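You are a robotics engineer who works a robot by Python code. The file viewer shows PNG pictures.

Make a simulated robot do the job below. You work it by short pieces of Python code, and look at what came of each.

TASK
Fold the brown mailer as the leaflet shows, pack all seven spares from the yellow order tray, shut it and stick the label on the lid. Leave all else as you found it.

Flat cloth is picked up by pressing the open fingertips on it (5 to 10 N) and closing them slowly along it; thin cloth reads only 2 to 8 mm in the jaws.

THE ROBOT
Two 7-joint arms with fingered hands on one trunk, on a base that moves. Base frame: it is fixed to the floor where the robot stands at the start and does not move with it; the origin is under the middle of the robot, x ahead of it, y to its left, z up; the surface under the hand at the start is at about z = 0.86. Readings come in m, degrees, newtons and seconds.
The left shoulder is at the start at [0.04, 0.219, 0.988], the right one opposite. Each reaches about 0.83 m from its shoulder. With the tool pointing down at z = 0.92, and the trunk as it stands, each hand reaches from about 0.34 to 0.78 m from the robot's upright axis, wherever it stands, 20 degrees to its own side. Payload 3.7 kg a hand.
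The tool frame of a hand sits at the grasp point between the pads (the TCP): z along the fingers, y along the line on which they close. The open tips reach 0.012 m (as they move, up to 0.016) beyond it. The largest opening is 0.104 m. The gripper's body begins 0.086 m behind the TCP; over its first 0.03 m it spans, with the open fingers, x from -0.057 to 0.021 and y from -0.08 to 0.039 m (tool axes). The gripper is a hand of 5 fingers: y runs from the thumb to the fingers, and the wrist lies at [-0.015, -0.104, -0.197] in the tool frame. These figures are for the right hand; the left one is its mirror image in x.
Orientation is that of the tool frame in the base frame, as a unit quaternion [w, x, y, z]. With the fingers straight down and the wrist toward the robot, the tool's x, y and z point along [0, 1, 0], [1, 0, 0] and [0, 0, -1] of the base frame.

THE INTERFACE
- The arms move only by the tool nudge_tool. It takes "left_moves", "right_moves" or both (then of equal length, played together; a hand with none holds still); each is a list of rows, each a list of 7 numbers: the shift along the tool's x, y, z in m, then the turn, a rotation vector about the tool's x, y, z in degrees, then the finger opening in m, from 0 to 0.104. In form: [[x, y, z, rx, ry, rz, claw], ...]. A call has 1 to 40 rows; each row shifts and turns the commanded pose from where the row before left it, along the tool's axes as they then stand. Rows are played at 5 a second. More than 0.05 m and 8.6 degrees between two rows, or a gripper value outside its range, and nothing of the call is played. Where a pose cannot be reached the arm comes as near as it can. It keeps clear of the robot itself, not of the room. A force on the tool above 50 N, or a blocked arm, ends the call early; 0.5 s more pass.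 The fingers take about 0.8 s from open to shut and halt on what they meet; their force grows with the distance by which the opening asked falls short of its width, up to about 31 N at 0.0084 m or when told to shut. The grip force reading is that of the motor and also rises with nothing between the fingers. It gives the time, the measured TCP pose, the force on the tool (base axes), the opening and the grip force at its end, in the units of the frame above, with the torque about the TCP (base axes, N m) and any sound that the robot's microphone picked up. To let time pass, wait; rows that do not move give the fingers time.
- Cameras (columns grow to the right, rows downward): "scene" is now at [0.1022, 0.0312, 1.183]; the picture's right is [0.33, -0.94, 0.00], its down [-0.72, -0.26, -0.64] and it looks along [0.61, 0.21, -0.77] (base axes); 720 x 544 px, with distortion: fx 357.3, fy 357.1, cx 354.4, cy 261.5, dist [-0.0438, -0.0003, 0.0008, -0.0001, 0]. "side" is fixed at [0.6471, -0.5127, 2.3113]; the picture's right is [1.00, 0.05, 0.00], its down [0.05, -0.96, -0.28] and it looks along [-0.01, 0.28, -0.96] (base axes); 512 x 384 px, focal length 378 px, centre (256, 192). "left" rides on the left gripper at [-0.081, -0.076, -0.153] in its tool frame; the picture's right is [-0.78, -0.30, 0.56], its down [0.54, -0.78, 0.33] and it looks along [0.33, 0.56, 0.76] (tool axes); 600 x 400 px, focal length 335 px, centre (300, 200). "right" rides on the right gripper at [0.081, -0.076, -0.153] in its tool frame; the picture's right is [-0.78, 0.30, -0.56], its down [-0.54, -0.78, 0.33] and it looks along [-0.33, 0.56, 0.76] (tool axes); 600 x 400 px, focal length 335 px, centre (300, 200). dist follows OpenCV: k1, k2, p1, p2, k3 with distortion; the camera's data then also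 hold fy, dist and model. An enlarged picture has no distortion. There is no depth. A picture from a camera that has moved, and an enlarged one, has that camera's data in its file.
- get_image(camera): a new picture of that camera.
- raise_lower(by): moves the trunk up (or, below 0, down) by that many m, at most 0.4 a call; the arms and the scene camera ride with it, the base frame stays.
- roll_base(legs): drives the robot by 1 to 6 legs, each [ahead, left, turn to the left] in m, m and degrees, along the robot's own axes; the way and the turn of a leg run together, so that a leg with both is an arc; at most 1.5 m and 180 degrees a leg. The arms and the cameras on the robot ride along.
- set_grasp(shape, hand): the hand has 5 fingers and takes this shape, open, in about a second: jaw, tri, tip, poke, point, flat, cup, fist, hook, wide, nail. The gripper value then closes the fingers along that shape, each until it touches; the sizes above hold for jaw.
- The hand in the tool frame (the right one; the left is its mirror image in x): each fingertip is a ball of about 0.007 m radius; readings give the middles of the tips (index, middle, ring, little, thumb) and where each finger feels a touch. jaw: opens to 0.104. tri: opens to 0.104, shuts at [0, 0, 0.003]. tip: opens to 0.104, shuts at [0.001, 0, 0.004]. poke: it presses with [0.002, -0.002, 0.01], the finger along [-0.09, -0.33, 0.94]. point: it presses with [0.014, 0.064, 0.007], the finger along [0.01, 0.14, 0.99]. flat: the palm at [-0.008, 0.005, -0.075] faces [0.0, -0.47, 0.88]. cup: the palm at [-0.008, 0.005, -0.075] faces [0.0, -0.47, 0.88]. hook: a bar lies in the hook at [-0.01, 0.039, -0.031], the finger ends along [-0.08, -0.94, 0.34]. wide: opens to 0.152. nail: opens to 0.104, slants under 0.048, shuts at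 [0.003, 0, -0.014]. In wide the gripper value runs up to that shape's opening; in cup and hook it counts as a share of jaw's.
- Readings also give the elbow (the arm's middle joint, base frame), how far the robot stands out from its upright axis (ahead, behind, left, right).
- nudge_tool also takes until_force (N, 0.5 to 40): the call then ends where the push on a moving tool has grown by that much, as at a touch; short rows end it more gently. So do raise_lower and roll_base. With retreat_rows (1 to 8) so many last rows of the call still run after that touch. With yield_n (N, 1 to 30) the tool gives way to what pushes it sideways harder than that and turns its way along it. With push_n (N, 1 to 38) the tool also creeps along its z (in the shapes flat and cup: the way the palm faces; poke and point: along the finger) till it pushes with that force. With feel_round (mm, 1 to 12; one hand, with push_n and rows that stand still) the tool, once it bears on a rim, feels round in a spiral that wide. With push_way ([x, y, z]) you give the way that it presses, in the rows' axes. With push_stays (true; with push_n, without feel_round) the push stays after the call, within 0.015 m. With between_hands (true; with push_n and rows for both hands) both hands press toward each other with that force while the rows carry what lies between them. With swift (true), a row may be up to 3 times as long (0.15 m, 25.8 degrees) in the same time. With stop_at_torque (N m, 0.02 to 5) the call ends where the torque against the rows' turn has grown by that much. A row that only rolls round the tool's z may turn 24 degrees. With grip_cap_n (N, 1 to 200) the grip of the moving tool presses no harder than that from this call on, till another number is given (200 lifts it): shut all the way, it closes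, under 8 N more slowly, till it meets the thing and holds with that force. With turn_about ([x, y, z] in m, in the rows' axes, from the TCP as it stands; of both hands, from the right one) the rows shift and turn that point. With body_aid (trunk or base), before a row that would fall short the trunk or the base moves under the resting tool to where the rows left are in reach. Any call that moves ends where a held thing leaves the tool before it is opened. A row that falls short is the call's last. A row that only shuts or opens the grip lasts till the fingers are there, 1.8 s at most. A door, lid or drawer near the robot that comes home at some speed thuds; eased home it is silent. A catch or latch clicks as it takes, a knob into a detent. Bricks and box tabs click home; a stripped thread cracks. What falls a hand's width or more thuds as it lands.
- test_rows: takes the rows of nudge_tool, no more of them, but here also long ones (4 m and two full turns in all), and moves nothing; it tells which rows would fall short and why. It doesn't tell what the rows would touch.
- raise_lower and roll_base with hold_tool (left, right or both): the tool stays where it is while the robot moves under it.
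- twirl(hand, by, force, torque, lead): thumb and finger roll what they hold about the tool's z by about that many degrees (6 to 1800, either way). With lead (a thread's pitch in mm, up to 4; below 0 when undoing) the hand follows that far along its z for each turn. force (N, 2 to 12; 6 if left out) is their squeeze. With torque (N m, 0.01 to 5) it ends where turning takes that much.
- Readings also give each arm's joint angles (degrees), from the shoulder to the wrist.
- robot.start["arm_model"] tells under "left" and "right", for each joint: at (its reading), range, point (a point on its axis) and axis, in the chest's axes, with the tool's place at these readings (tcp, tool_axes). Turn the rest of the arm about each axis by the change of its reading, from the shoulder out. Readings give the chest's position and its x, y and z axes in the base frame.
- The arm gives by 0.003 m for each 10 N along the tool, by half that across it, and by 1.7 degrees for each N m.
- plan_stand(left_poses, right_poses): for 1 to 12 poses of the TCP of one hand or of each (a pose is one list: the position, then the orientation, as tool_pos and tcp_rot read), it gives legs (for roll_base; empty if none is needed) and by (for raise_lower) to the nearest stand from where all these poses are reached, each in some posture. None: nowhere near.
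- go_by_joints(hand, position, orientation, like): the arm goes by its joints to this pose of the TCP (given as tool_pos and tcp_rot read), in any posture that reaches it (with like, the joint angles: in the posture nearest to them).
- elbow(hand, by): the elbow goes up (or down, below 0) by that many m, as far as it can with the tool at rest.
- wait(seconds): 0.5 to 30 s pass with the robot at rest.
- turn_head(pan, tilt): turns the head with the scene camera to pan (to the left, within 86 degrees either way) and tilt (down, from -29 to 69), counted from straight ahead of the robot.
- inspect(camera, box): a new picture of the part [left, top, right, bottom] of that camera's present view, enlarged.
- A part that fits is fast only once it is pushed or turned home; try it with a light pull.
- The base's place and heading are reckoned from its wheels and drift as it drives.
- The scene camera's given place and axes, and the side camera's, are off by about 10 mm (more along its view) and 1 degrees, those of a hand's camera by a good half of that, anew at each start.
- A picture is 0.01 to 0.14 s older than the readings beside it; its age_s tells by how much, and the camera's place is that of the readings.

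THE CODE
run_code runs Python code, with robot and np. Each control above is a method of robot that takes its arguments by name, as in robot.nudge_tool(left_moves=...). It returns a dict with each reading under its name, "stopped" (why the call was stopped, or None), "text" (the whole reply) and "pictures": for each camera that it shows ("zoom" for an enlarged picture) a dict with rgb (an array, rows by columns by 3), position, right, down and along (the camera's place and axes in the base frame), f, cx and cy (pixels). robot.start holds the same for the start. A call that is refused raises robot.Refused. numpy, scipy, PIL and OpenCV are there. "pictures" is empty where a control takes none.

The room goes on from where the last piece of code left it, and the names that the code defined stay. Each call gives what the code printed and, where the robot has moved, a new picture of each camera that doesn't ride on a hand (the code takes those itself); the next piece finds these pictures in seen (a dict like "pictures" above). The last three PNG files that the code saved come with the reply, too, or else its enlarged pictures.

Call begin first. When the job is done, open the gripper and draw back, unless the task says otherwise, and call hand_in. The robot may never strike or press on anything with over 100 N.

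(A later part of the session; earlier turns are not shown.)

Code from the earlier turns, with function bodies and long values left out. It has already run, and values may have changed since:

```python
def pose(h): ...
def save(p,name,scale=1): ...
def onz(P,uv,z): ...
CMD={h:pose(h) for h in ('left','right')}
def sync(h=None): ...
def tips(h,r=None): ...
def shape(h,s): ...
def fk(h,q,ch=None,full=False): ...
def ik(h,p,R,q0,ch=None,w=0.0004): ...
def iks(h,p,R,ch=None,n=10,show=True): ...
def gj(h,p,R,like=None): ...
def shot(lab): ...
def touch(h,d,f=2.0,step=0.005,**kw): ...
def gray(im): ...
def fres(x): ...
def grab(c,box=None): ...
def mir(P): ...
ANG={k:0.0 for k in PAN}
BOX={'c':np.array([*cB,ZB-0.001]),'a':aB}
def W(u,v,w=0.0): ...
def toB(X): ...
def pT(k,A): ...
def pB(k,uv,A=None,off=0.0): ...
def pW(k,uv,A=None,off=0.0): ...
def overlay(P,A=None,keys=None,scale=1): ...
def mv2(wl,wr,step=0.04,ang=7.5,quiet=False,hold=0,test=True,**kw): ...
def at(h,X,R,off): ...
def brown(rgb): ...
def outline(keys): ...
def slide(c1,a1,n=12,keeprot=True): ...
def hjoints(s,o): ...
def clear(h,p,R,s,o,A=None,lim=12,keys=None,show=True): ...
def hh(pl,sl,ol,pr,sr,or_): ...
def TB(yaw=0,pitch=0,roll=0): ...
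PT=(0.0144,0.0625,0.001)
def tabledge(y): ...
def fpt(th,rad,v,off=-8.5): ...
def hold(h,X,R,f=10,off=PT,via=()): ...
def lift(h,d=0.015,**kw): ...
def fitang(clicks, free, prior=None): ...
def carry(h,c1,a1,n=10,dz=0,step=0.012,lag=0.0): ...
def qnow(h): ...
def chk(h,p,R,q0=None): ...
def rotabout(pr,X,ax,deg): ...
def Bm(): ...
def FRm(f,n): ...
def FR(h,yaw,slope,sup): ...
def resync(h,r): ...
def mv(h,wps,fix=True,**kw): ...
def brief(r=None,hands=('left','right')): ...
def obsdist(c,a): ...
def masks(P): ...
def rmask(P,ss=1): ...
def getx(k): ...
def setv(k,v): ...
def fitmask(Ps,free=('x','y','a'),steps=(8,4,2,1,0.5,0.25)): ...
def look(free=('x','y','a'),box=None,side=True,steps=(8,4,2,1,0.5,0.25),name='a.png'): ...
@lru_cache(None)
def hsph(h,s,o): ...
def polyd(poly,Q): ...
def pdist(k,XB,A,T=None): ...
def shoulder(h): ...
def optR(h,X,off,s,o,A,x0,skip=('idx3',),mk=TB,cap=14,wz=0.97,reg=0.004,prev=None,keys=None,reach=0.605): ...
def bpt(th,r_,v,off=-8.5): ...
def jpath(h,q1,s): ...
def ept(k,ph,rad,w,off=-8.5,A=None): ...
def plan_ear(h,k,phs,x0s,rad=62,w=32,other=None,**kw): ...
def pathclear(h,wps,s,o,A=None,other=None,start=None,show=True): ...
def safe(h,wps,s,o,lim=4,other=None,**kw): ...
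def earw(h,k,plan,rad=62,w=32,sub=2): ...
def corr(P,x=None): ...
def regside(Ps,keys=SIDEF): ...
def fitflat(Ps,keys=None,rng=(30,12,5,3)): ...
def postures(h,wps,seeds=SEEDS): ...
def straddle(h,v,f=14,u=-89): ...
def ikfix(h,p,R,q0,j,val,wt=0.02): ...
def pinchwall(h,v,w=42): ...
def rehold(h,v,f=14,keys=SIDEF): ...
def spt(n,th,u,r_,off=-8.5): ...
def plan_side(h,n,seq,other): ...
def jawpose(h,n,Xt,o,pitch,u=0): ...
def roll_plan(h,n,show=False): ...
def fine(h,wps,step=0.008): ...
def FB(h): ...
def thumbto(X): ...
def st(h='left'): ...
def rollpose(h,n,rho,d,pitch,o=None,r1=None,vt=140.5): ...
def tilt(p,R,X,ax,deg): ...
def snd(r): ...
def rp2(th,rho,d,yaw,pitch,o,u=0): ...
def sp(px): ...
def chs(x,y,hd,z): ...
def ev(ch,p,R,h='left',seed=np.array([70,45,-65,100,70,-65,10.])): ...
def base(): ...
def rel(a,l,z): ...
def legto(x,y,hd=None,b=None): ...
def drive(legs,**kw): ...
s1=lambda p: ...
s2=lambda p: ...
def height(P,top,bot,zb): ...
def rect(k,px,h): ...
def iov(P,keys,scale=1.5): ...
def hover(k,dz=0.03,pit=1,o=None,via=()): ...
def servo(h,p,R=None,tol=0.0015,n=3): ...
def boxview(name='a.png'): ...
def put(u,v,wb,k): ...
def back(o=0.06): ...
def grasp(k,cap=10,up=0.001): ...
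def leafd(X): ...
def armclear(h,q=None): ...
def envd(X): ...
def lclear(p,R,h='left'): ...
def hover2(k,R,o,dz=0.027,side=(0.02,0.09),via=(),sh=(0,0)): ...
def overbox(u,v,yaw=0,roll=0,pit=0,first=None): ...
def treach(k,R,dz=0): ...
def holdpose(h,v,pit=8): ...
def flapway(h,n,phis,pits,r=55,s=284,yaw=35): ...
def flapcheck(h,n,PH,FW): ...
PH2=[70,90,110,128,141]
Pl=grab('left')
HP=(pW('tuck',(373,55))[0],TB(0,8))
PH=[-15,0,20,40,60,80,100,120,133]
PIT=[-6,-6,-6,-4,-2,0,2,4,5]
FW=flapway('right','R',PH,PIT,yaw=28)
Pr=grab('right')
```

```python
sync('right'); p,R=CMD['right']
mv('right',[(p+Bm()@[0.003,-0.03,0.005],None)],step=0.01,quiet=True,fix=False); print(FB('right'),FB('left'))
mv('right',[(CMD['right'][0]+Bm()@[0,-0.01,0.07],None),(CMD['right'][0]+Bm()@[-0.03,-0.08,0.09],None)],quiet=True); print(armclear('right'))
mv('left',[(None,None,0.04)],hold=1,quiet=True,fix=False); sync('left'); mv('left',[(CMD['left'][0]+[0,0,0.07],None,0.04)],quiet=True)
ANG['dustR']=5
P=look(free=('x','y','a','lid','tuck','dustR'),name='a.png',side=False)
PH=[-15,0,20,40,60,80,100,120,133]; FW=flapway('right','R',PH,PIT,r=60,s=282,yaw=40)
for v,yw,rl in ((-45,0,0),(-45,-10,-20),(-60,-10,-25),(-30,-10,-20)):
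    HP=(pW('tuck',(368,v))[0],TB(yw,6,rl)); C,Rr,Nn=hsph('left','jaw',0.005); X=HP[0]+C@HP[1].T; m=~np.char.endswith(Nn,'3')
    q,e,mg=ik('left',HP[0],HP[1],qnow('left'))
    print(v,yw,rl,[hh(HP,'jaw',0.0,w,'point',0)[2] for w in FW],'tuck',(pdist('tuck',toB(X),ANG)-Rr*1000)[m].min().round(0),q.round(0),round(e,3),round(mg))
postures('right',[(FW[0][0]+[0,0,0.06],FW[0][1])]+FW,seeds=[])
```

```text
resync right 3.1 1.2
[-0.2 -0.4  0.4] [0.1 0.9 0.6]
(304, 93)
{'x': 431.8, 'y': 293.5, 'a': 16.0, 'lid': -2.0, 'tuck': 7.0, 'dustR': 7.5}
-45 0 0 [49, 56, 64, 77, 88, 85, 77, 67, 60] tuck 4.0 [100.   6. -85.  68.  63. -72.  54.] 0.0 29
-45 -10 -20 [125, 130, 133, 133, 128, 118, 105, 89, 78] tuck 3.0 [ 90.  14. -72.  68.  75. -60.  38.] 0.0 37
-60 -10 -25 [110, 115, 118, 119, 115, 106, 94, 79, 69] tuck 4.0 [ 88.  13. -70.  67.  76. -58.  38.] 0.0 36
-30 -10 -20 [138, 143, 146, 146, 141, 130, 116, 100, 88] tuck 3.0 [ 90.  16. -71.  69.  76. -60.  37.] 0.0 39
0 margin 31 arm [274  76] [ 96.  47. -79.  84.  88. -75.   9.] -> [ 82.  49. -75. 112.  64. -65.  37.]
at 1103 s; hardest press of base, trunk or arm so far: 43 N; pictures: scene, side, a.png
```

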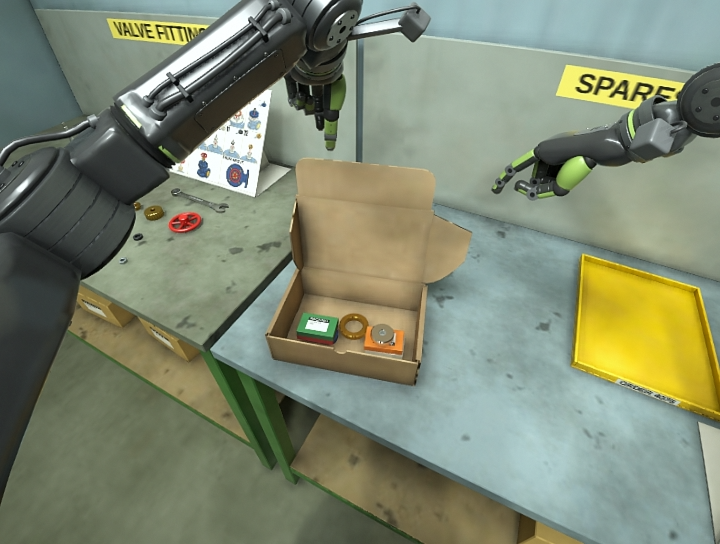

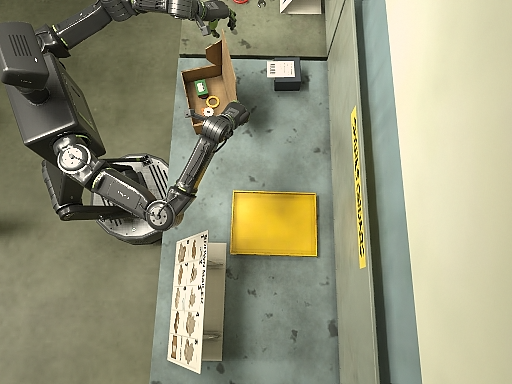

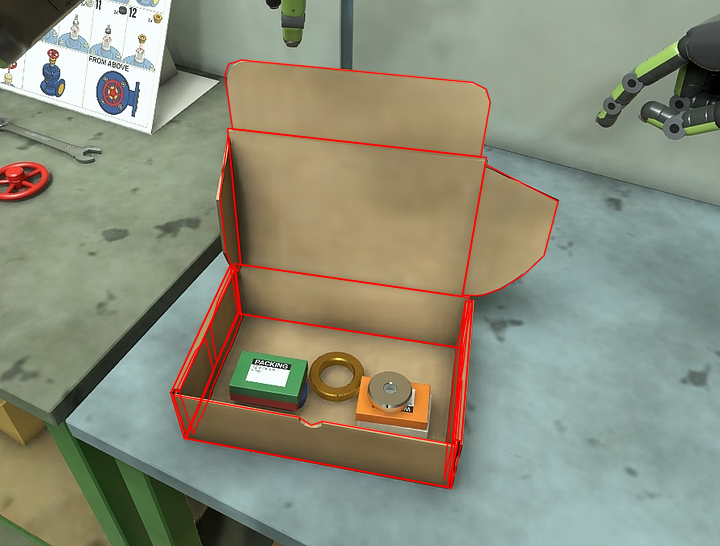

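```python
shape('left','jaw'); sync('left')
HP=(pW('tuck',(368,-60))[0],TB(-10,6,-25))
safe('left',[(HP[0]+[0,0,0.075],HP[1],0.04),(HP[0],HP[1],0.04)],'jaw',0.04,lim=3,other=(pose('right'),'point',0.0),quiet=True)
print(servo('left',HP[0]).round(1))
r=mv('left',[(None,None,0.0)],hold=3,grip_cap_n=10,quiet=True,fix=False); st('left')
PH=[-8,8,20,40,60,80,100,120,133]; FW=flapway('right','R',PH,PIT,r=60,s=282,yaw=35)
safe('right',[(FW[0][0]+[0,0,0.055],FW[0][1]),FW[0]],'point',0.0,lim=0,other=(pose('left'),'jaw',0.0),quiet=True); print(armclear('right'))
for ph,w in list(zip(PH,FW))[1:5]:
    r=mv('right',[w],step=0.006,quiet=True,fix=False); print(ph,FB('right'),FB('left'),r.get('right_touch',[None])[0] is not None,armclear('right')); snd(r)
    if np.linalg.norm(FB('right'))>7 or armclear('right')[1]<35: break
ANG['dustR']=60; save(overlay(grab('scene',[220,120,520,410])),'a.png')
```

```text
path [(36, 'tuck', 'th3'), (17, 'tuck', 'idx3')]
[ 0.8 -1.2 -0.3]
t 1108.1 F [0.2 1.9 0.1] M [-0.   -0.01  0.08] o 0.0 gf 10.4 mid [109. -53. 277.] th [ 94. -62. 280.] touch [1, 0, 0, 0, 1] None
path [(30, 'dustR', 'idx3'), (4, 'dustR', 'th3')]
(277, 79)
8 [ 0.   0.4 -0.3] [-0.6  1.   0. ] True (277, 76)
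20 [ 1.1 -0.   0.4] [-1.8  1.4 -0.2] True (281, 77)
40 [ 2.1 -0.8  0.5] [-1.6 -0.3 -0.4] True (278, 76)
60 [ 2.4 -0.7  0.4] [-1.  -0.   0.2] True (276, 75)
at 1114 s; hardest press of base, trunk or arm so far: 43 N; pictures: scene, side, a.png
```

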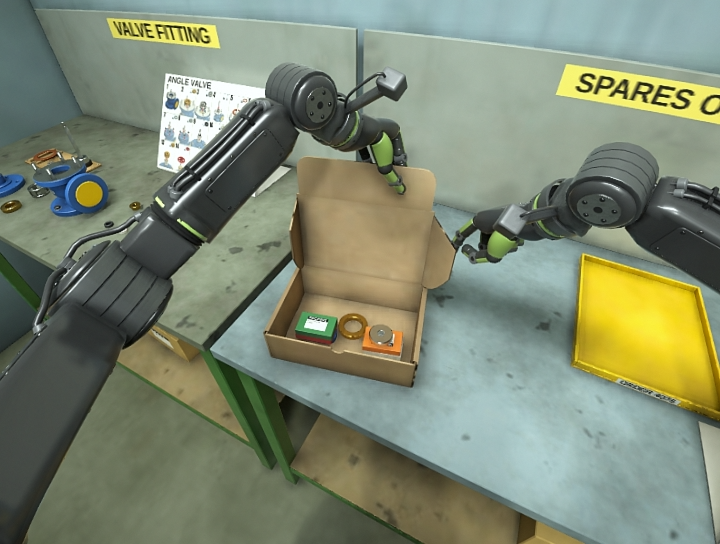

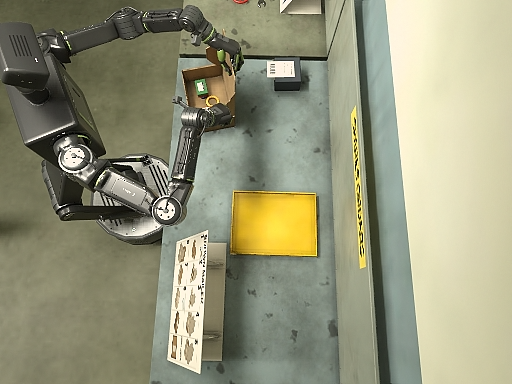

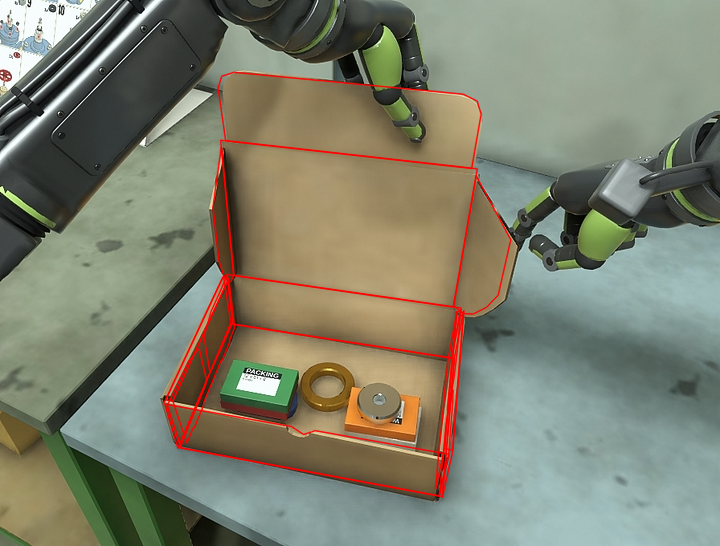

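```python
ANG['dustR']=50; P=look(free=('x','y','a','lid','dustR'),name='a.png',side=False)
for PHs in ([70,85,100],[112,124,134]):
    FW=flapway('right','R',PHs,[0,2,4],r=58,s=282,yaw=35)
    for ph,w in zip(PHs,FW):
        r=mv('right',[w],step=0.006,quiet=True,fix=False); print(ph,FB('right'),FB('left'),r.get('right_touch',[None])[0] is not None,armclear('right'),hh(pose('left'),'jaw',0.0,pose('right'),'point',0)[2]); snd(r)
        if np.linalg.norm(FB('right'))>7 or armclear('right')[1]<35: raise RuntimeError('stop')
    ANG['dustR']=PHs[-1]; P=look(free=('x','y','a','lid'),name='a.png',side=False)
FW=flapway('right','R',[120,100,80,65],[4,2,0,0],r=58,s=282,yaw=35); mv('right',FW,step=0.012,quiet=True,fix=False)
ANG['dustR']=92; P=look(free=('x','y','a','lid'),name='b.png',side=False)
Pr=grab('right'); save(overlay(Pr,keys=['dustR','lid','rimR'],scale=1.5),'c.png')
```

```text
{'x': 430.2, 'y': 294.5, 'a': 14.4, 'lid': -2.0, 'dustR': 53.5}
70 [ 1.3 -1.8 -0.1] [-2.   0.3 -0.3] True (273, 74) 111
85 [ 0.6 -2.3  1. ] [-0.4 -0.3  0.3] True (269, 72) 105
100 [ 0.8 -1.6  0. ] [ 0.2 -0.7 -0.3] True (265, 70) 98
{'x': 430.8, 'y': 295.0, 'a': 14.4, 'lid': -2.5}
112 [-1.2 -0.7  0.1] [ 0.4 -0.3  0.1] True (270, 78) 83
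124 [-0.  -3.   0.3] [-0.6  0.4 -1.1] True (266, 79) 75
134 [-1.2 -2.1 -0.9] [0.1 0.8 0. ] True (265, 80) 67
{'x': 430.2, 'y': 295.0, 'a': 14.5, 'lid': -2.2}
{'x': 430.8, 'y': 294.8, 'a': 14.3, 'lid': -2.2}
at 1123 s; hardest press of base, trunk or arm so far: 43 N; pictures: scene, side, a.png, b.png, c.png
```

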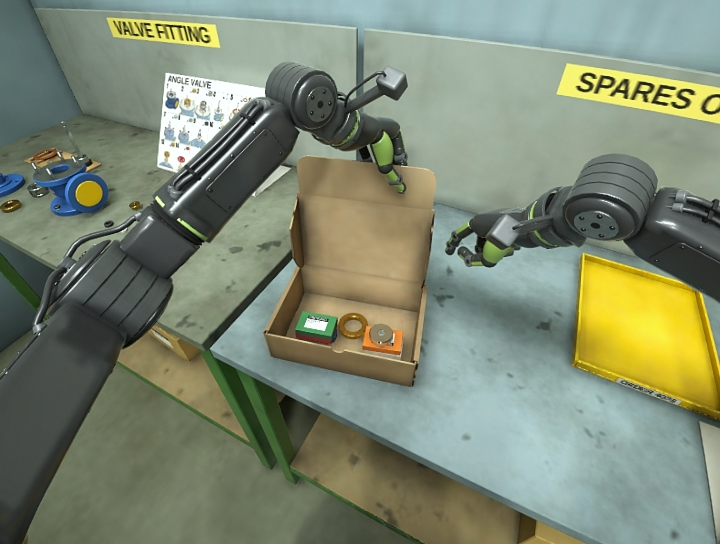

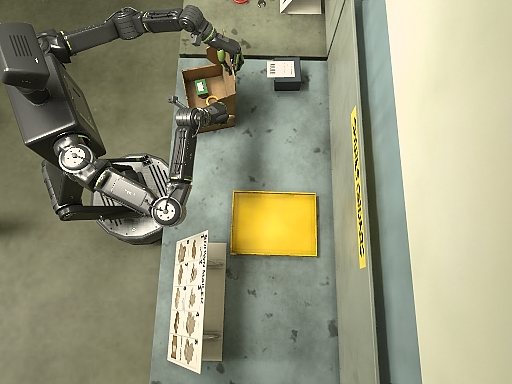

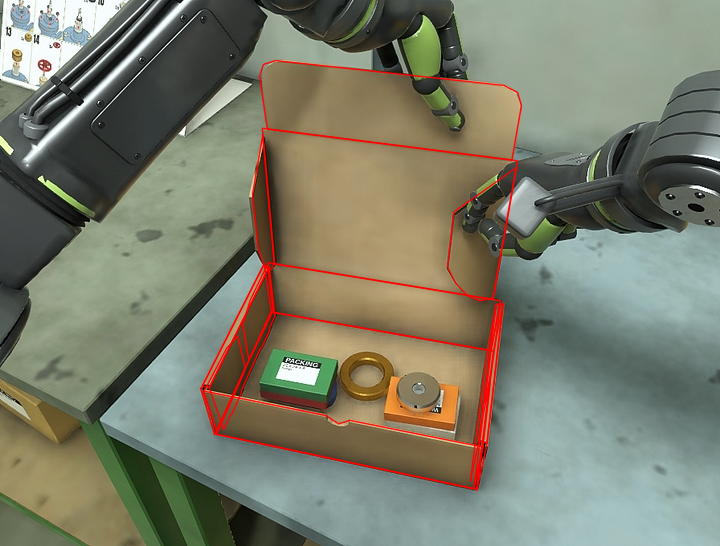

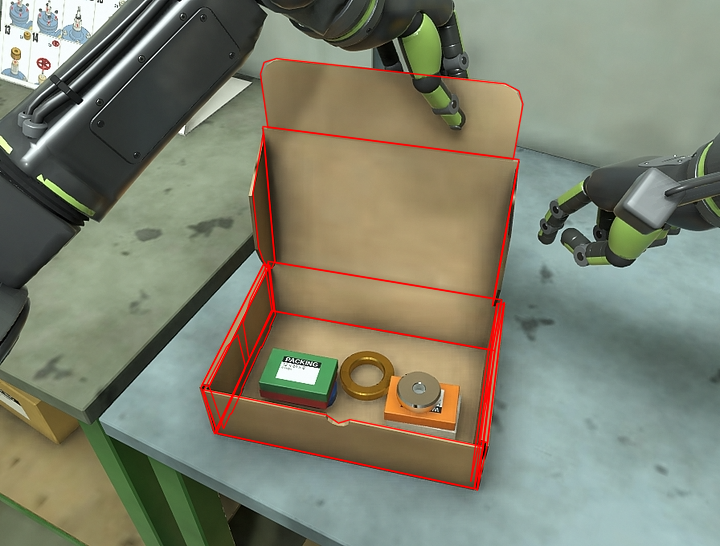

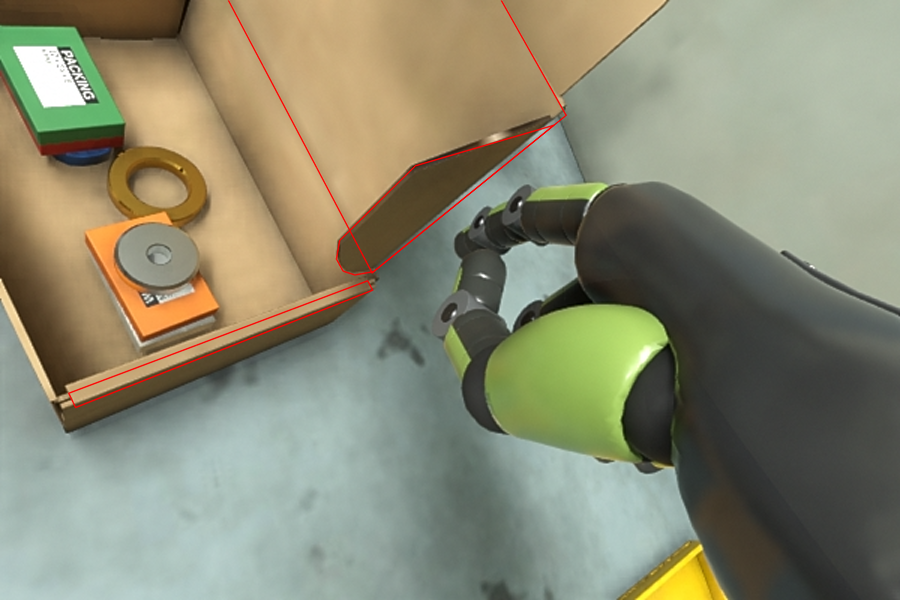

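```python
FW=flapway('right','R',[85,105,125,141],[0,2,4,5],r=58,s=282,yaw=35); print([hh(pose('left'),'jaw',0.0,w,'point',0)[2] for w in FW])
mv('right',FW,step=0.008,quiet=True,fix=False,hold=2); print(FB('right'),FB('left'))
FW=flapway('right','R',[125,105,85,65],[4,2,0,0],r=58,s=282,yaw=35); mv('right',FW,step=0.012,quiet=True,fix=False)
ANG['dustR']=96; P=look(free=('x','y','a','lid'),name='b.png',side=False)
Pr=grab('right'); save(overlay(Pr,keys=['dustR','lid','rimR'],scale=1.5),'c.png')
mv('left',[(None,None,0.04)],hold=1,quiet=True,fix=False); sync('left'); mv('left',[(CMD['left'][0]+[0,0,0.07],None,0.04),(W(-20,170,330),TB(-10,6,-10),0.04)])
P=look(free=('x','y','a','lid','tuck'),name='a.png',side=False)
```

```text
[103, 90, 76, 63]
[-1.9 -1.6  0.2] [-0.1  0.4 -0.1]
{'x': 430.8, 'y': 294.8, 'a': 14.7, 'lid': -2.2}
t 1132.5 stopped: None
  left [0.3712, 0.454, 1.1939] y [0.99 0.09 0.1 ] z [ 0.11 -0.16 -0.98] F [0.3, 0.5, 0.0] open 0.0405 gf 0.1 J [78.0, 40.8, -41.6, 94.1, 73.0, -87.3, 23.6] el [0.0224, 0.5447, 1.1855]
   armclear [(346, 742)]
resync left 3.2 0.3
{'x': 430.8, 'y': 294.8, 'a': 14.7, 'lid': -1.8, 'tuck': 5.2}
at 1133 s; hardest press of base, trunk or arm so far: 43 N; pictures: scene, side, b.png, c.png, a.png
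```

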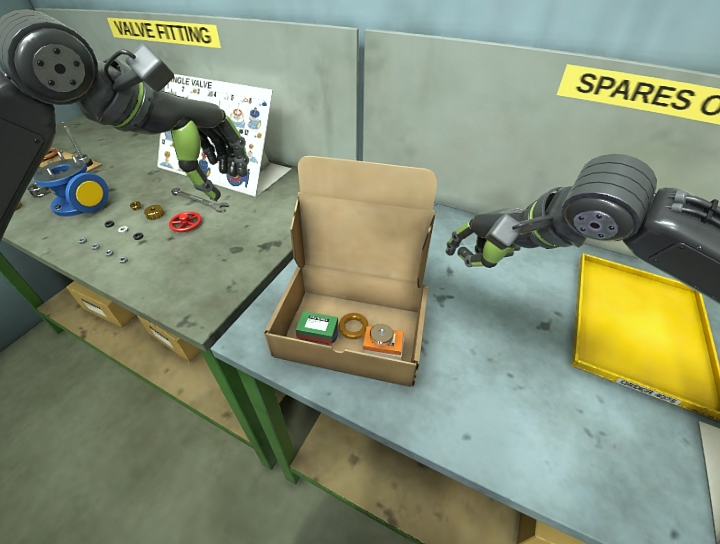

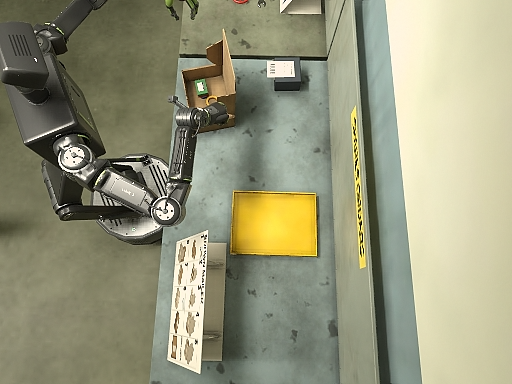

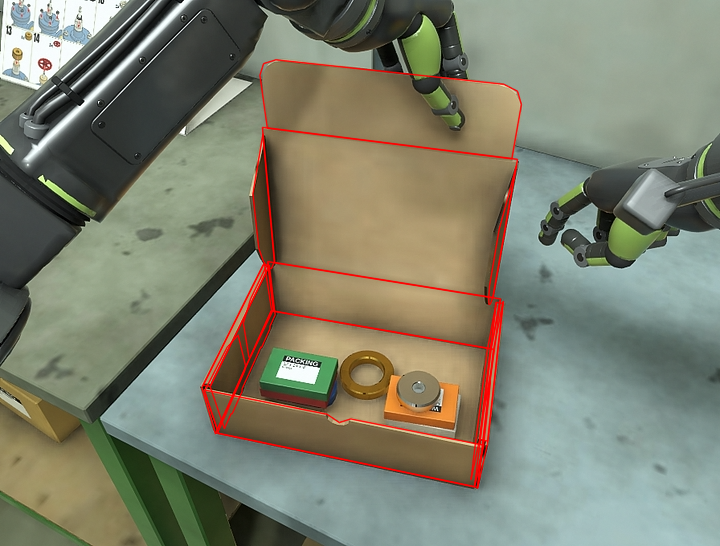

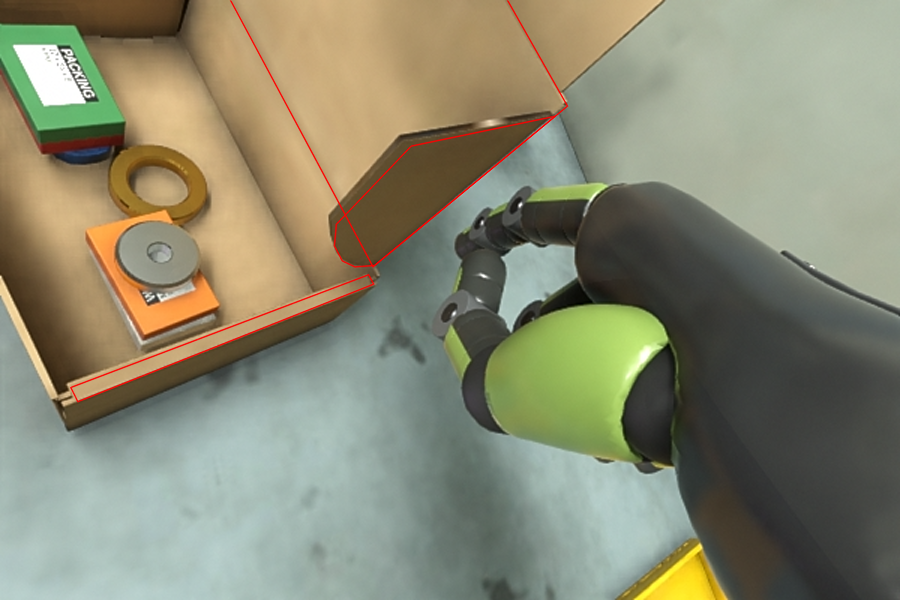

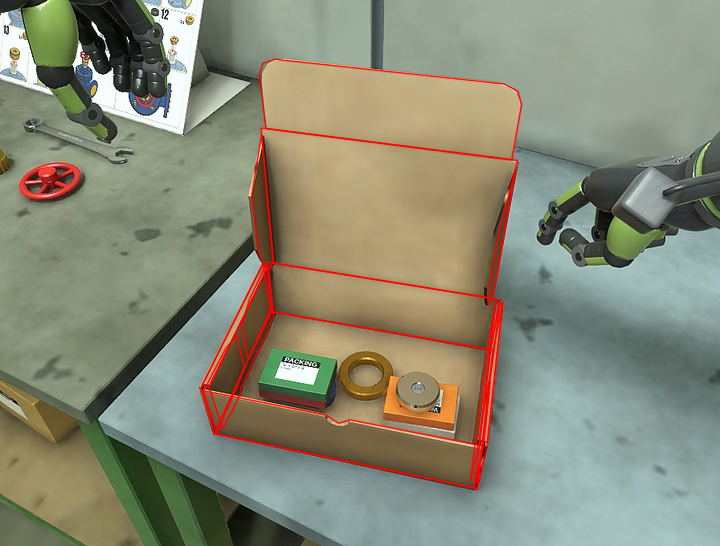

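```python
ANG['dustR']=101; ANG['dustL']=100
print('white right end',toB(onz(Pr,s1([(137,343),(215,315)]),BOX['c'][2]+0.0155)).round(0).tolist())
XB_=pW('lid',(163+130,15),ANG,8.5)[0]; print(toB(XB_).round(0))
C,Rr,Nn=hsph('left','point',0)
for yw,pt,rl in ((-20,66,0),(-25,62,0),(-10,66,0),(-20,66,-20)):
    w=at('left',XB_,TB(yw,pt,rl),PT); X=w[0]+C@w[1].T; XBB=toB(X); A={**ANG,'tuck':103}
    print(yw,pt,rl,{k:round((pdist(k,XBB,A)-Rr*1000).min()) for k in ('lid','tuck','dustL','dustR','front','rimL')},round((envd(X)-Rr*1000).min()))
    postures('left',[(w[0]+Bm()@[-0.12,0.04,0.02],w[1]),w])
```

```text
white right end [[-42.0, -101.0, 15.0], [5.0, -101.0, 15.0]]
[ 91.  15. 208.]
-20 66 0 {'lid': 0, 'tuck': 9, 'dustL': -3, 'dustR': 124, 'front': 25, 'rimL': 27} 94
0 margin 26 arm [ 88 659] [  5.  33. -24. 118. -10.  -3.  42.] -> [ 25.  19. -34.  91.  46.   1. -17.]
1 margin 1 arm [ 88 659] [   4.   31.  -22.  118. -160.    4. -168.] -> [  25.   18.  -33.   91. -161.   -1. -171.]
2 margin 26 arm [ 90 659] [ 23.  50. -51. 118. 105.  24. -59.] -> [ 31.  26. -46.  91.  89.  11. -51.]
3 margin 26 arm [ 88 659] [  8.  37. -29. 118. -60.  -7.  96.] -> [ 25.  19. -34.  91.  42.   1. -12.]
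-25 62 0 {'lid': 0, 'tuck': 1, 'dustL': -12, 'dustR': 124, 'front': 39, 'rimL': 40} 111
0 margin 26 arm [106 682] [ 11.  41. -29. 118.   7.  -4.  35.] -> [ 32.  26. -41.  91.  20.   0.  20.]
1 margin 7 arm [106 682] [  10.   40.  -27.  118. -156.    4. -163.] -> [  32.   26.  -41.   91. -156.   -0. -165.]
2 margin 26 arm [107 682] [ 33.  56. -60. 118. 106.  22. -52.] -> [ 35.  30. -49.  91.  92.   5. -47.]
-10 66 0 {'lid': 0, 'tuck': 14, 'dustL': 14, 'dustR': 119, 'front': 31, 'rimL': 44} 94
0 margin 22 arm [ 88 618] [  3.  28. -27. 122. -44. -16.  67.] -> [ 23.  17. -38.  95. -63. -16.  87.]
1 margin 22 arm [ 91 618] [ 26.  48. -59. 122. 117.  40. -76.] -> [ 33.  26. -55.  95. 114.  29. -77.]
2 margin 22 arm [ 88 618] [ 13.  40. -43. 122. -61. -29.  93.] -> [ 23.  17. -38.  95. -63. -16.  87.]
-20 66 -20 {'lid': 0, 'tuck': 13, 'dustL': -13, 'dustR': 124, 'front': 26, 'rimL': 24} 85
0 margin 39 arm [ 82 718] [ 27.  50. -49. 105.  31.  19.  31.] -> [ 42.  30. -55.  77.  14.  23.  46.]
1 margin 16 arm [ 82 718] [  30.   52.  -53.  105. -141.  -21. -156.] -> [  52.   34.  -73.   77. -135.  -28. -156.]
2 margin 29 arm [ 74 681] [  7.  18.  -6. 105. 108. -37. -68.] -> [ 26.   6. -11.  77. 109. -39. -81.]
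at 1133 s; hardest press of base, trunk or arm so far: 43 N; pictures: none, as the robot has not moved
```

```python
def tuckway(phis,v=5,r=56,pits=None,yaw=20,A0=None):
    out=[]
    for i,ph in enumerate(phis):
        X=pW('tuck',(329+r,v),{**(A0 or ANG),'tuck':ph},-8.5)[0]; out.append(at('right',X,TB(yaw,pits[i]),PT))
    return out
PH=[-10,8,25,45,65,82,97]; TW=tuckway(PH,pits=[-4,-4,-4,-2,0,0,0])
postures('right',[(TW[0][0]+[0,0,0.05],TW[0][1])]+TW,seeds=[])
C2,R2,N2=hsph('right','point',0)
for ph,w in zip(PH,TW):
    D=pdist('tuck',toB(w[0]+C2@w[1].T),{**ANG,'tuck':max(ph,5)})-R2*1000; m=~np.char.startswith(N2,'idx'); print(ph,D[~m].min().round(0),D[m].min().round(0),end=' | ')
print()
for yw,pt,rl in ((0,62,0),(6,62,0),(0,62,12)):
    w=at('left',XB_,TB(yw,pt,rl),PT); X=w[0]+C@w[1].T; XBB=toB(X); A={**ANG,'tuck':100}
    print(yw,pt,rl,{k:round((pdist(k,XBB,A)-Rr*1000).min()) for k in ('lid','tuck','dustL','dustR','front','rimL')},[hh(w,'point',0,t,'point',0)[2] for t in TW])
    postures('left',[(w[0]+Bm()@[-0.10,0.03,0.03],w[1]),w])
```

```text
0 margin 34 arm [335 228] [112.  15. -89.  67.  83. -81.  46.] -> [106.  23. -93. 100.  69. -78.  73.]
-10 3.0 2.0 | 8 -8.0 11.0 | 25 -3.0 12.0 | 45 1.0 16.0 | 65 0.0 20.0 | 82 1.0 26.0 | 97 0.0 31.0 | 
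0 62 0 {'lid': 0, 'tuck': 15, 'dustL': 28, 'dustR': 110, 'front': 48, 'rimL': 81} [80, 80, 77, 72, 56, 41, 27]
0 margin 20 arm [106 576] [ 16.  30. -45. 124. -47. -44.  70.] -> [ 30.  20. -52. 100. -53. -40.  81.]
1 margin 20 arm [107 576] [ 30.  39. -62. 124. 131.  56. -97.] -> [ 34.  23. -57. 100. 127.  44. -94.]
6 62 0 {'lid': 0, 'tuck': 15, 'dustL': 35, 'dustR': 101, 'front': 49, 'rimL': 96} [80, 80, 77, 71, 56, 40, 25]
0 margin 20 arm [104 550] [ 17.  27. -48. 124. -52. -53.  69.] -> [ 31.  17. -55.  99. -55. -50.  81.]
1 margin 20 arm [103 550] [  23.   31.  -56.  124.  129.   59. -105.] -> [  30.   17.  -54.   99.  124.   49. -100.]
0 62 12 {'lid': 0, 'tuck': 15, 'dustL': 40, 'dustR': 99, 'front': 46, 'rimL': 106} [80, 80, 77, 71, 56, 40, 25]
0 margin 20 arm [104 535] [ 18.  24. -50. 124. -55. -57.  63.] -> [ 32.  16. -57.  98. -57. -55.  75.]
1 margin 20 arm [103 535] [  22.   27.  -54.  124.  126.   61. -114.] -> [  30.   14.  -54.   98.  122.   53. -106.]
at 1133 s; hardest press of base, trunk or arm so far: 43 N; pictures: none, as the robot has not moved
```

```python
shape('left','point'); sync('left')
Rb=TB(3,62,0); wB=at('left',XB_,Rb,PT); pre=at('left',W(-30,215,270),TB(3,55),PT)
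q,e,m=ik('left',*pre,np.array([16,30,-45,124,-47,-44,70.])); print(q.round(0),e,m,armclear('left',q))
if jpath('left',q,('point',0))>25:
    gj('left',*pre,like=q)
    wps=[at('left',W(-20,100,250),Rb,PT),at('left',W(-10,20,225),Rb,PT),at('left',W(82,15,208),Rb,PT)]
    safe('left',wps,'point',0.0,lim=3,other=(pose('right'),'point',0.0)); print(toB(tips('left'))[0].round(0))
save(overlay(grab('scene',[220,120,520,410])),'a.png')
```

```text
[  3.  47. -10. 130.  -4. -33.  51.] 0.00014065692976359892 14.195863296869248 (257, 742)
joint path: env 224 arm 257 box 58
t 1138.5 stopped: None
  left [0.3069, 0.4977, 1.0816] y [0.55 0.17 0.82] z [ 0.78  0.25 -0.58] F [0.2, -0.3, -0.4] open 0.0959 gf 0.2 J [15.6, 65.3, -30.7, 130.2, -22.9, -39.2, 83.5] el [-0.1888, 0.5349, 1.0926]
   armclear [(260, 743)]
path [(54, 'dustL', 'idx3'), (54, 'dustL', 'idx3'), (10, 'lid', 'idx3')]
t 1141.5 stopped: None
  left [0.4724, 0.3333, 1.0163] y [0.44 0.15 0.88] z [ 0.84  0.27 -0.47] F [1.0, 1.0, -0.1] open 0.0959 gf 0.1 J [25.6, 16.0, -47.9, 101.7, -55.1, -41.7, 76.3] el [-0.0109, 0.3887, 0.9526]
   armclear [(107, 560)]
[ 80.  16. 209.]
at 1142 s; hardest press of base, trunk or arm so far: 43 N; pictures: scene, side, a.png
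```

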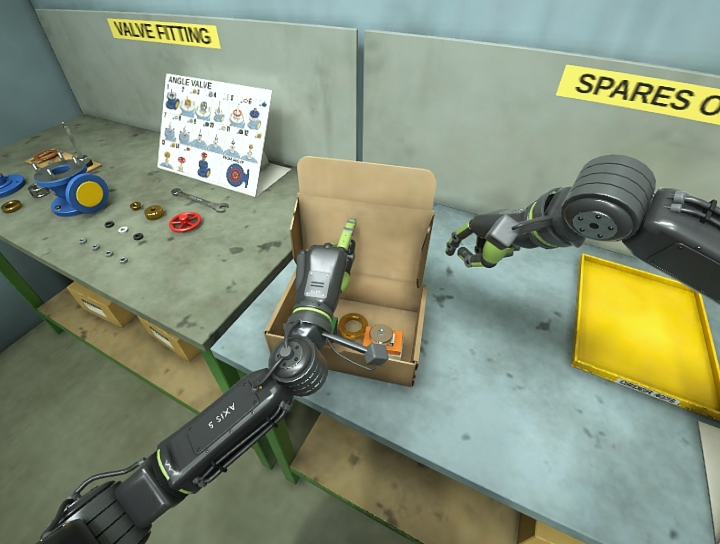

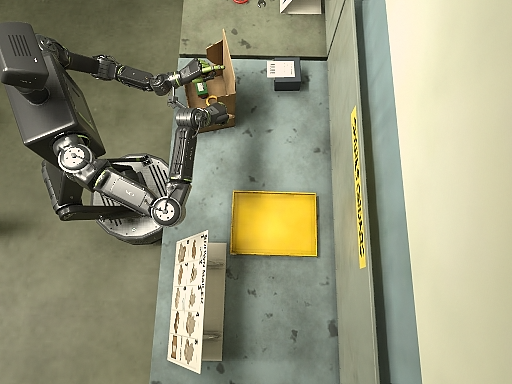

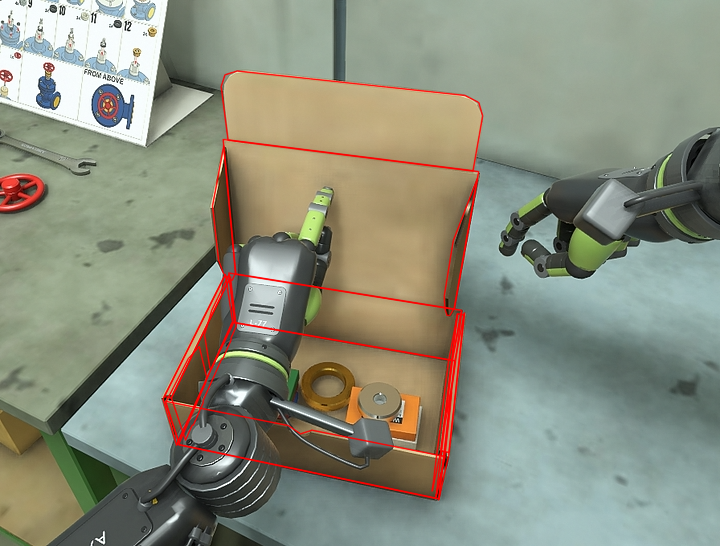

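```python
mv('left',[wB],step=0.006,quiet=True); print(toB(tips('left'))[0].round(0))
PH=[-10,8,20,32,45,58,71,84,97]; TW=tuckway(PH,v=12,pits=[-4,-4,-4,-3,-2,-1,0,0,0])
safe('right',[(CMD['right'][0]+[0,0,0.15],None),(TW[0][0]+[0,0,0.05],TW[0][1]),TW[0]],'point',0.0,lim=0,other=(pose('left'),'point',0.0),quiet=True); print(armclear('right'))
for ph,w in list(zip(PH,TW))[1:5]:
    r=mv('right',[w],step=0.006,quiet=True,fix=False); print(ph,FB('right'),FB('left'),r.get('right_touch',[None])[0] is not None,r.get('left_touch',[None])[0] is not None); snd(r)
    if np.linalg.norm(FB('right'))>9: break
save(overlay(grab('scene',[220,120,520,410]),{**ANG,'tuck':45}),'a.png')
```

```text
resync left 3.3 0.3
[ 89.  17. 209.]
path [(34, 'dustR', 'idx3'), (23, 'tuck', 'idx3'), (1, 'tuck', 'th3')]
(328, 248)
8 [ 1.5 -0.7  0.4] [-1.4 -0.3  0.1] True True
20 [ 2.1 -0.9  0.7] [-5.3  0.2  0.7] True True
32 [ 5.  -0.4 -0.2] [-7.2  1.1 -0.1] True True
45 [ 4.9 -0.3  3.4] [-7.8  0.7 -0.2] True True
at 1151 s; hardest press of base, trunk or arm so far: 43 N; pictures: scene, side, a.png
```

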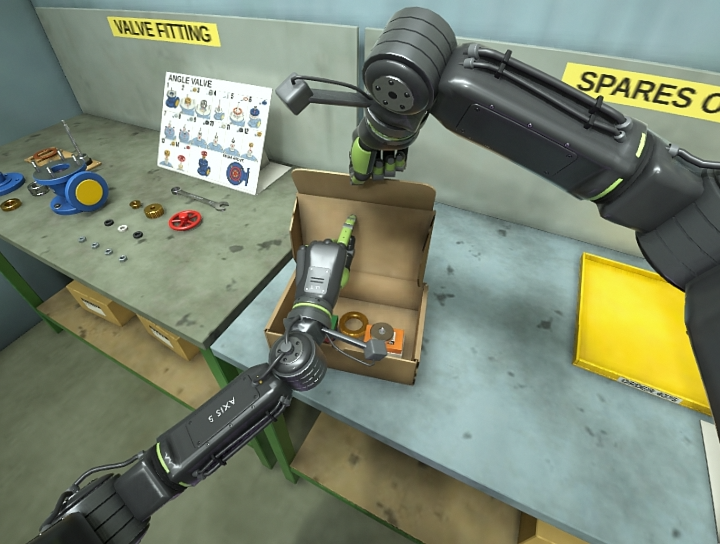

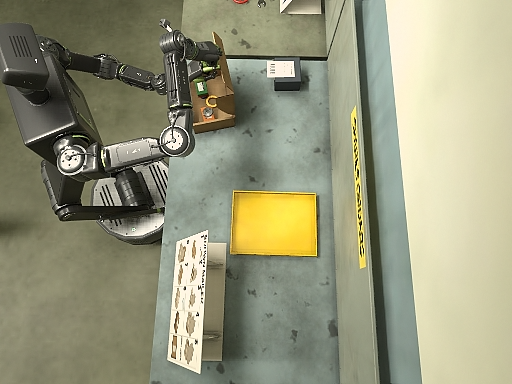

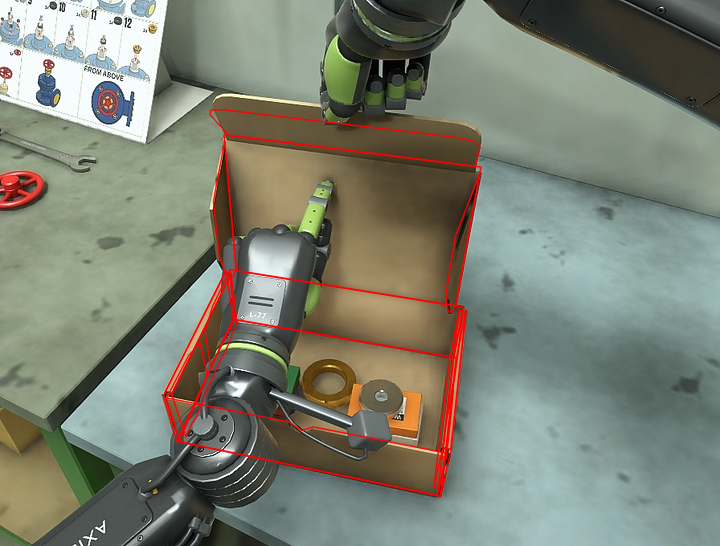

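```python
def tuckpolar(X):
    Cc=pB('lid',(329,0))[0]; d=toB(X)-Cc; r=np.hypot(d[0],d[2]); return round(r),round(np.degrees(np.arctan2(-d[0],d[2]))-np.degrees(np.arcsin(-8.5/r))-(ANG['back']+ANG['lid']-90))
print(tuckpolar(tips('right')[0]),toB(tips('left'))[0].round(0))
PH=[58,71,84,97]; TW=tuckway(PH,v=12,r=54,pits=[-1,0,0,0])
for ph,w in zip(PH,TW):
    r=mv('right',[w],step=0.006,quiet=True,fix=False); print(ph,tuckpolar(tips('right')[0]),FB('right'),FB('left'),r.get('right_touch',[None])[0] is not None,r.get('left_touch',[None])[0] is not None); snd(r)
    if np.linalg.norm(FB('right'))>10: break
save(overlay(grab('scene',[220,120,520,410]),{**ANG,'tuck':97}),'a.png'); save(overlay(grab('left'),{**ANG,'tuck':97},scale=1.5),'b.png')
```

```text
(57, 40) [ 85.  17. 209.]
58 (58, 56) [ 3.3 -0.3  5.4] [-4.3  0.9 -0.5] True True
71 (57, 67) [0.5 0.5 4.9] [-3.4  0.4 -0.8] True True
84 (57, 83) [-0.3 -0.5  4.7] [-1.1  0.9  0. ] True True
97 (55, 95) [-0.6 -0.2  4.3] [ 0.6 -0.2  0.9] True True
at 1155 s; hardest press of base, trunk or arm so far: 43 N; pictures: scene, side, a.png, b.png
```

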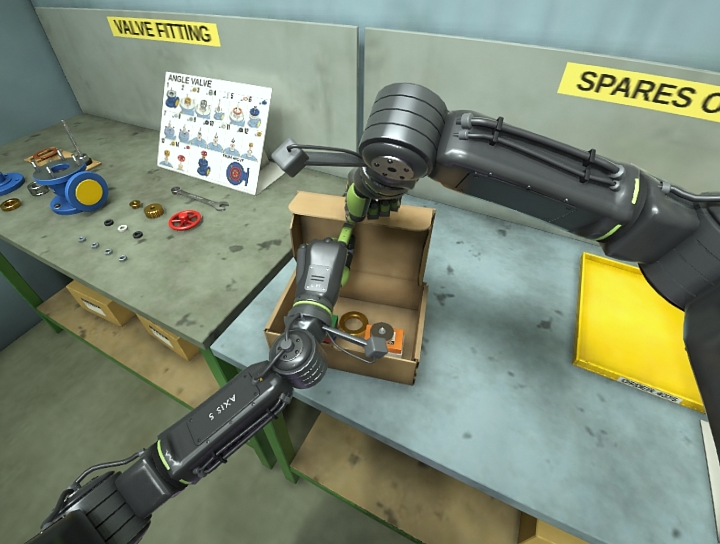

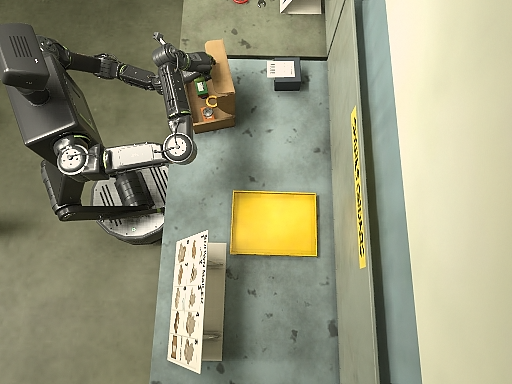

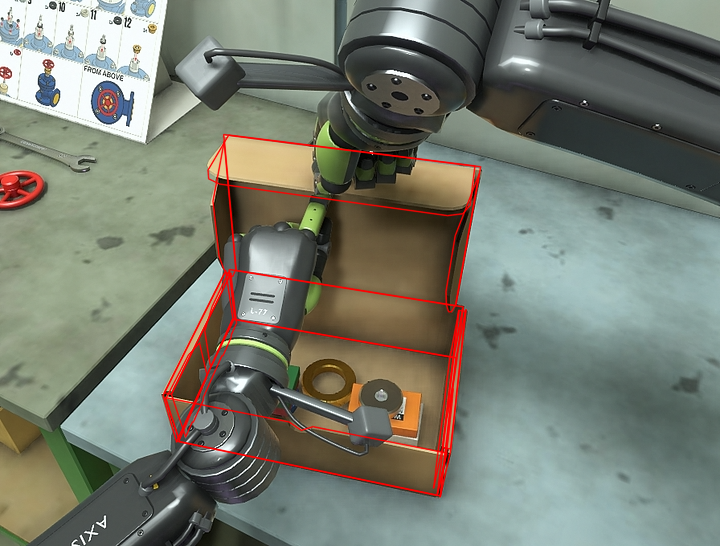

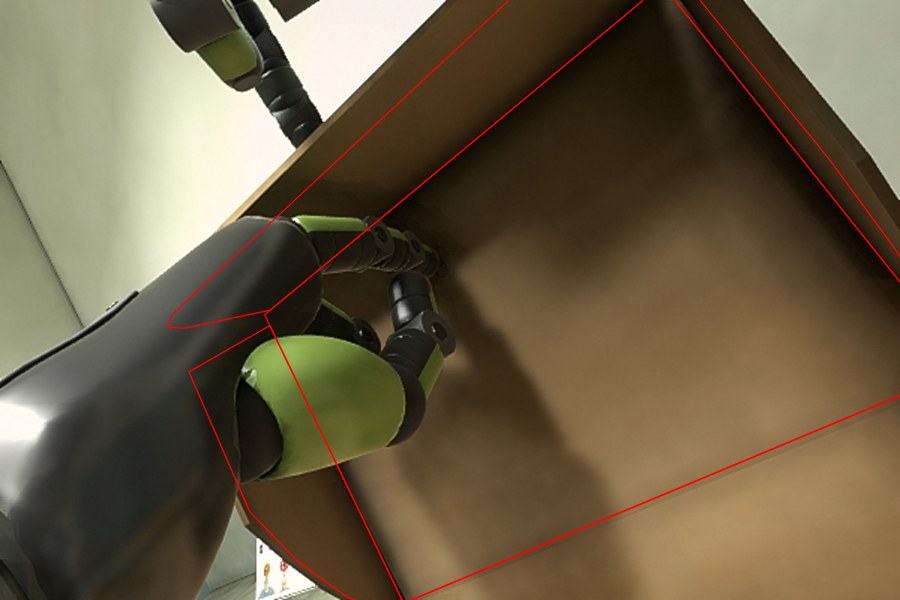

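```python
r=mv('right',tuckway([107],v=12,r=54,pits=[0]),step=0.005,quiet=True,fix=False,hold=1); print(tuckpolar(tips('right')[0]),FB('right'),FB('left'))
mv('right',tuckway([90,70,50,38],v=12,r=56,pits=[0,0,0,-2]),step=0.012,quiet=True,fix=False); print(FB('right'))
mv('right',[(CMD['right'][0]+[0,0,0.04],None),(W(-60,-200,300),TB(20,5))],quiet=True); print(armclear('right'))
safe('left',[at('left',W(-10,20,222),Rb,PT),at('left',W(-25,110,245),Rb,PT),at('left',W(-30,240,265),TB(3,55),PT)],'point',0.0,lim=3,quiet=True)
ANG['tuck']=58
P=look(free=('x','y','a','lid','tuck'),name='a.png',side=False); print(ANG)
save(overlay(grab('side',[165,25,265,145])),'b.png',scale=1.5)
```

```text
(55, 104) [-1.6 -0.5  5.7] [-0.1  0.8  0.3]
[ 0.5 -1.3 -0.5]
resync right 3.0 0.4
(308, 102)
path [(13, 'lid', 'idx3'), (53, 'dustL', 'idx3'), (58, 'dustL', 'idx3')]
{'x': 430.5, 'y': 294.8, 'a': 14.3, 'lid': 2.2, 'tuck': 53.2}
{'base': 0.0, 'front': 88, 'back': 87, 'lid': 2.25, 'tuck': 53.25, 'ebL': 90, 'efL': 90, 'dustL': 100, 'sideL': 90, 'rimL': 90, 'inL': 90, 'ebR': 90, 'efR': 90, 'dustR': 101, 'sideR': 90, 'rimR': 90, 'inR': 90}
at 1165 s; hardest press of base, trunk or arm so far: 43 N; pictures: scene, side, a.png, b.png
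```

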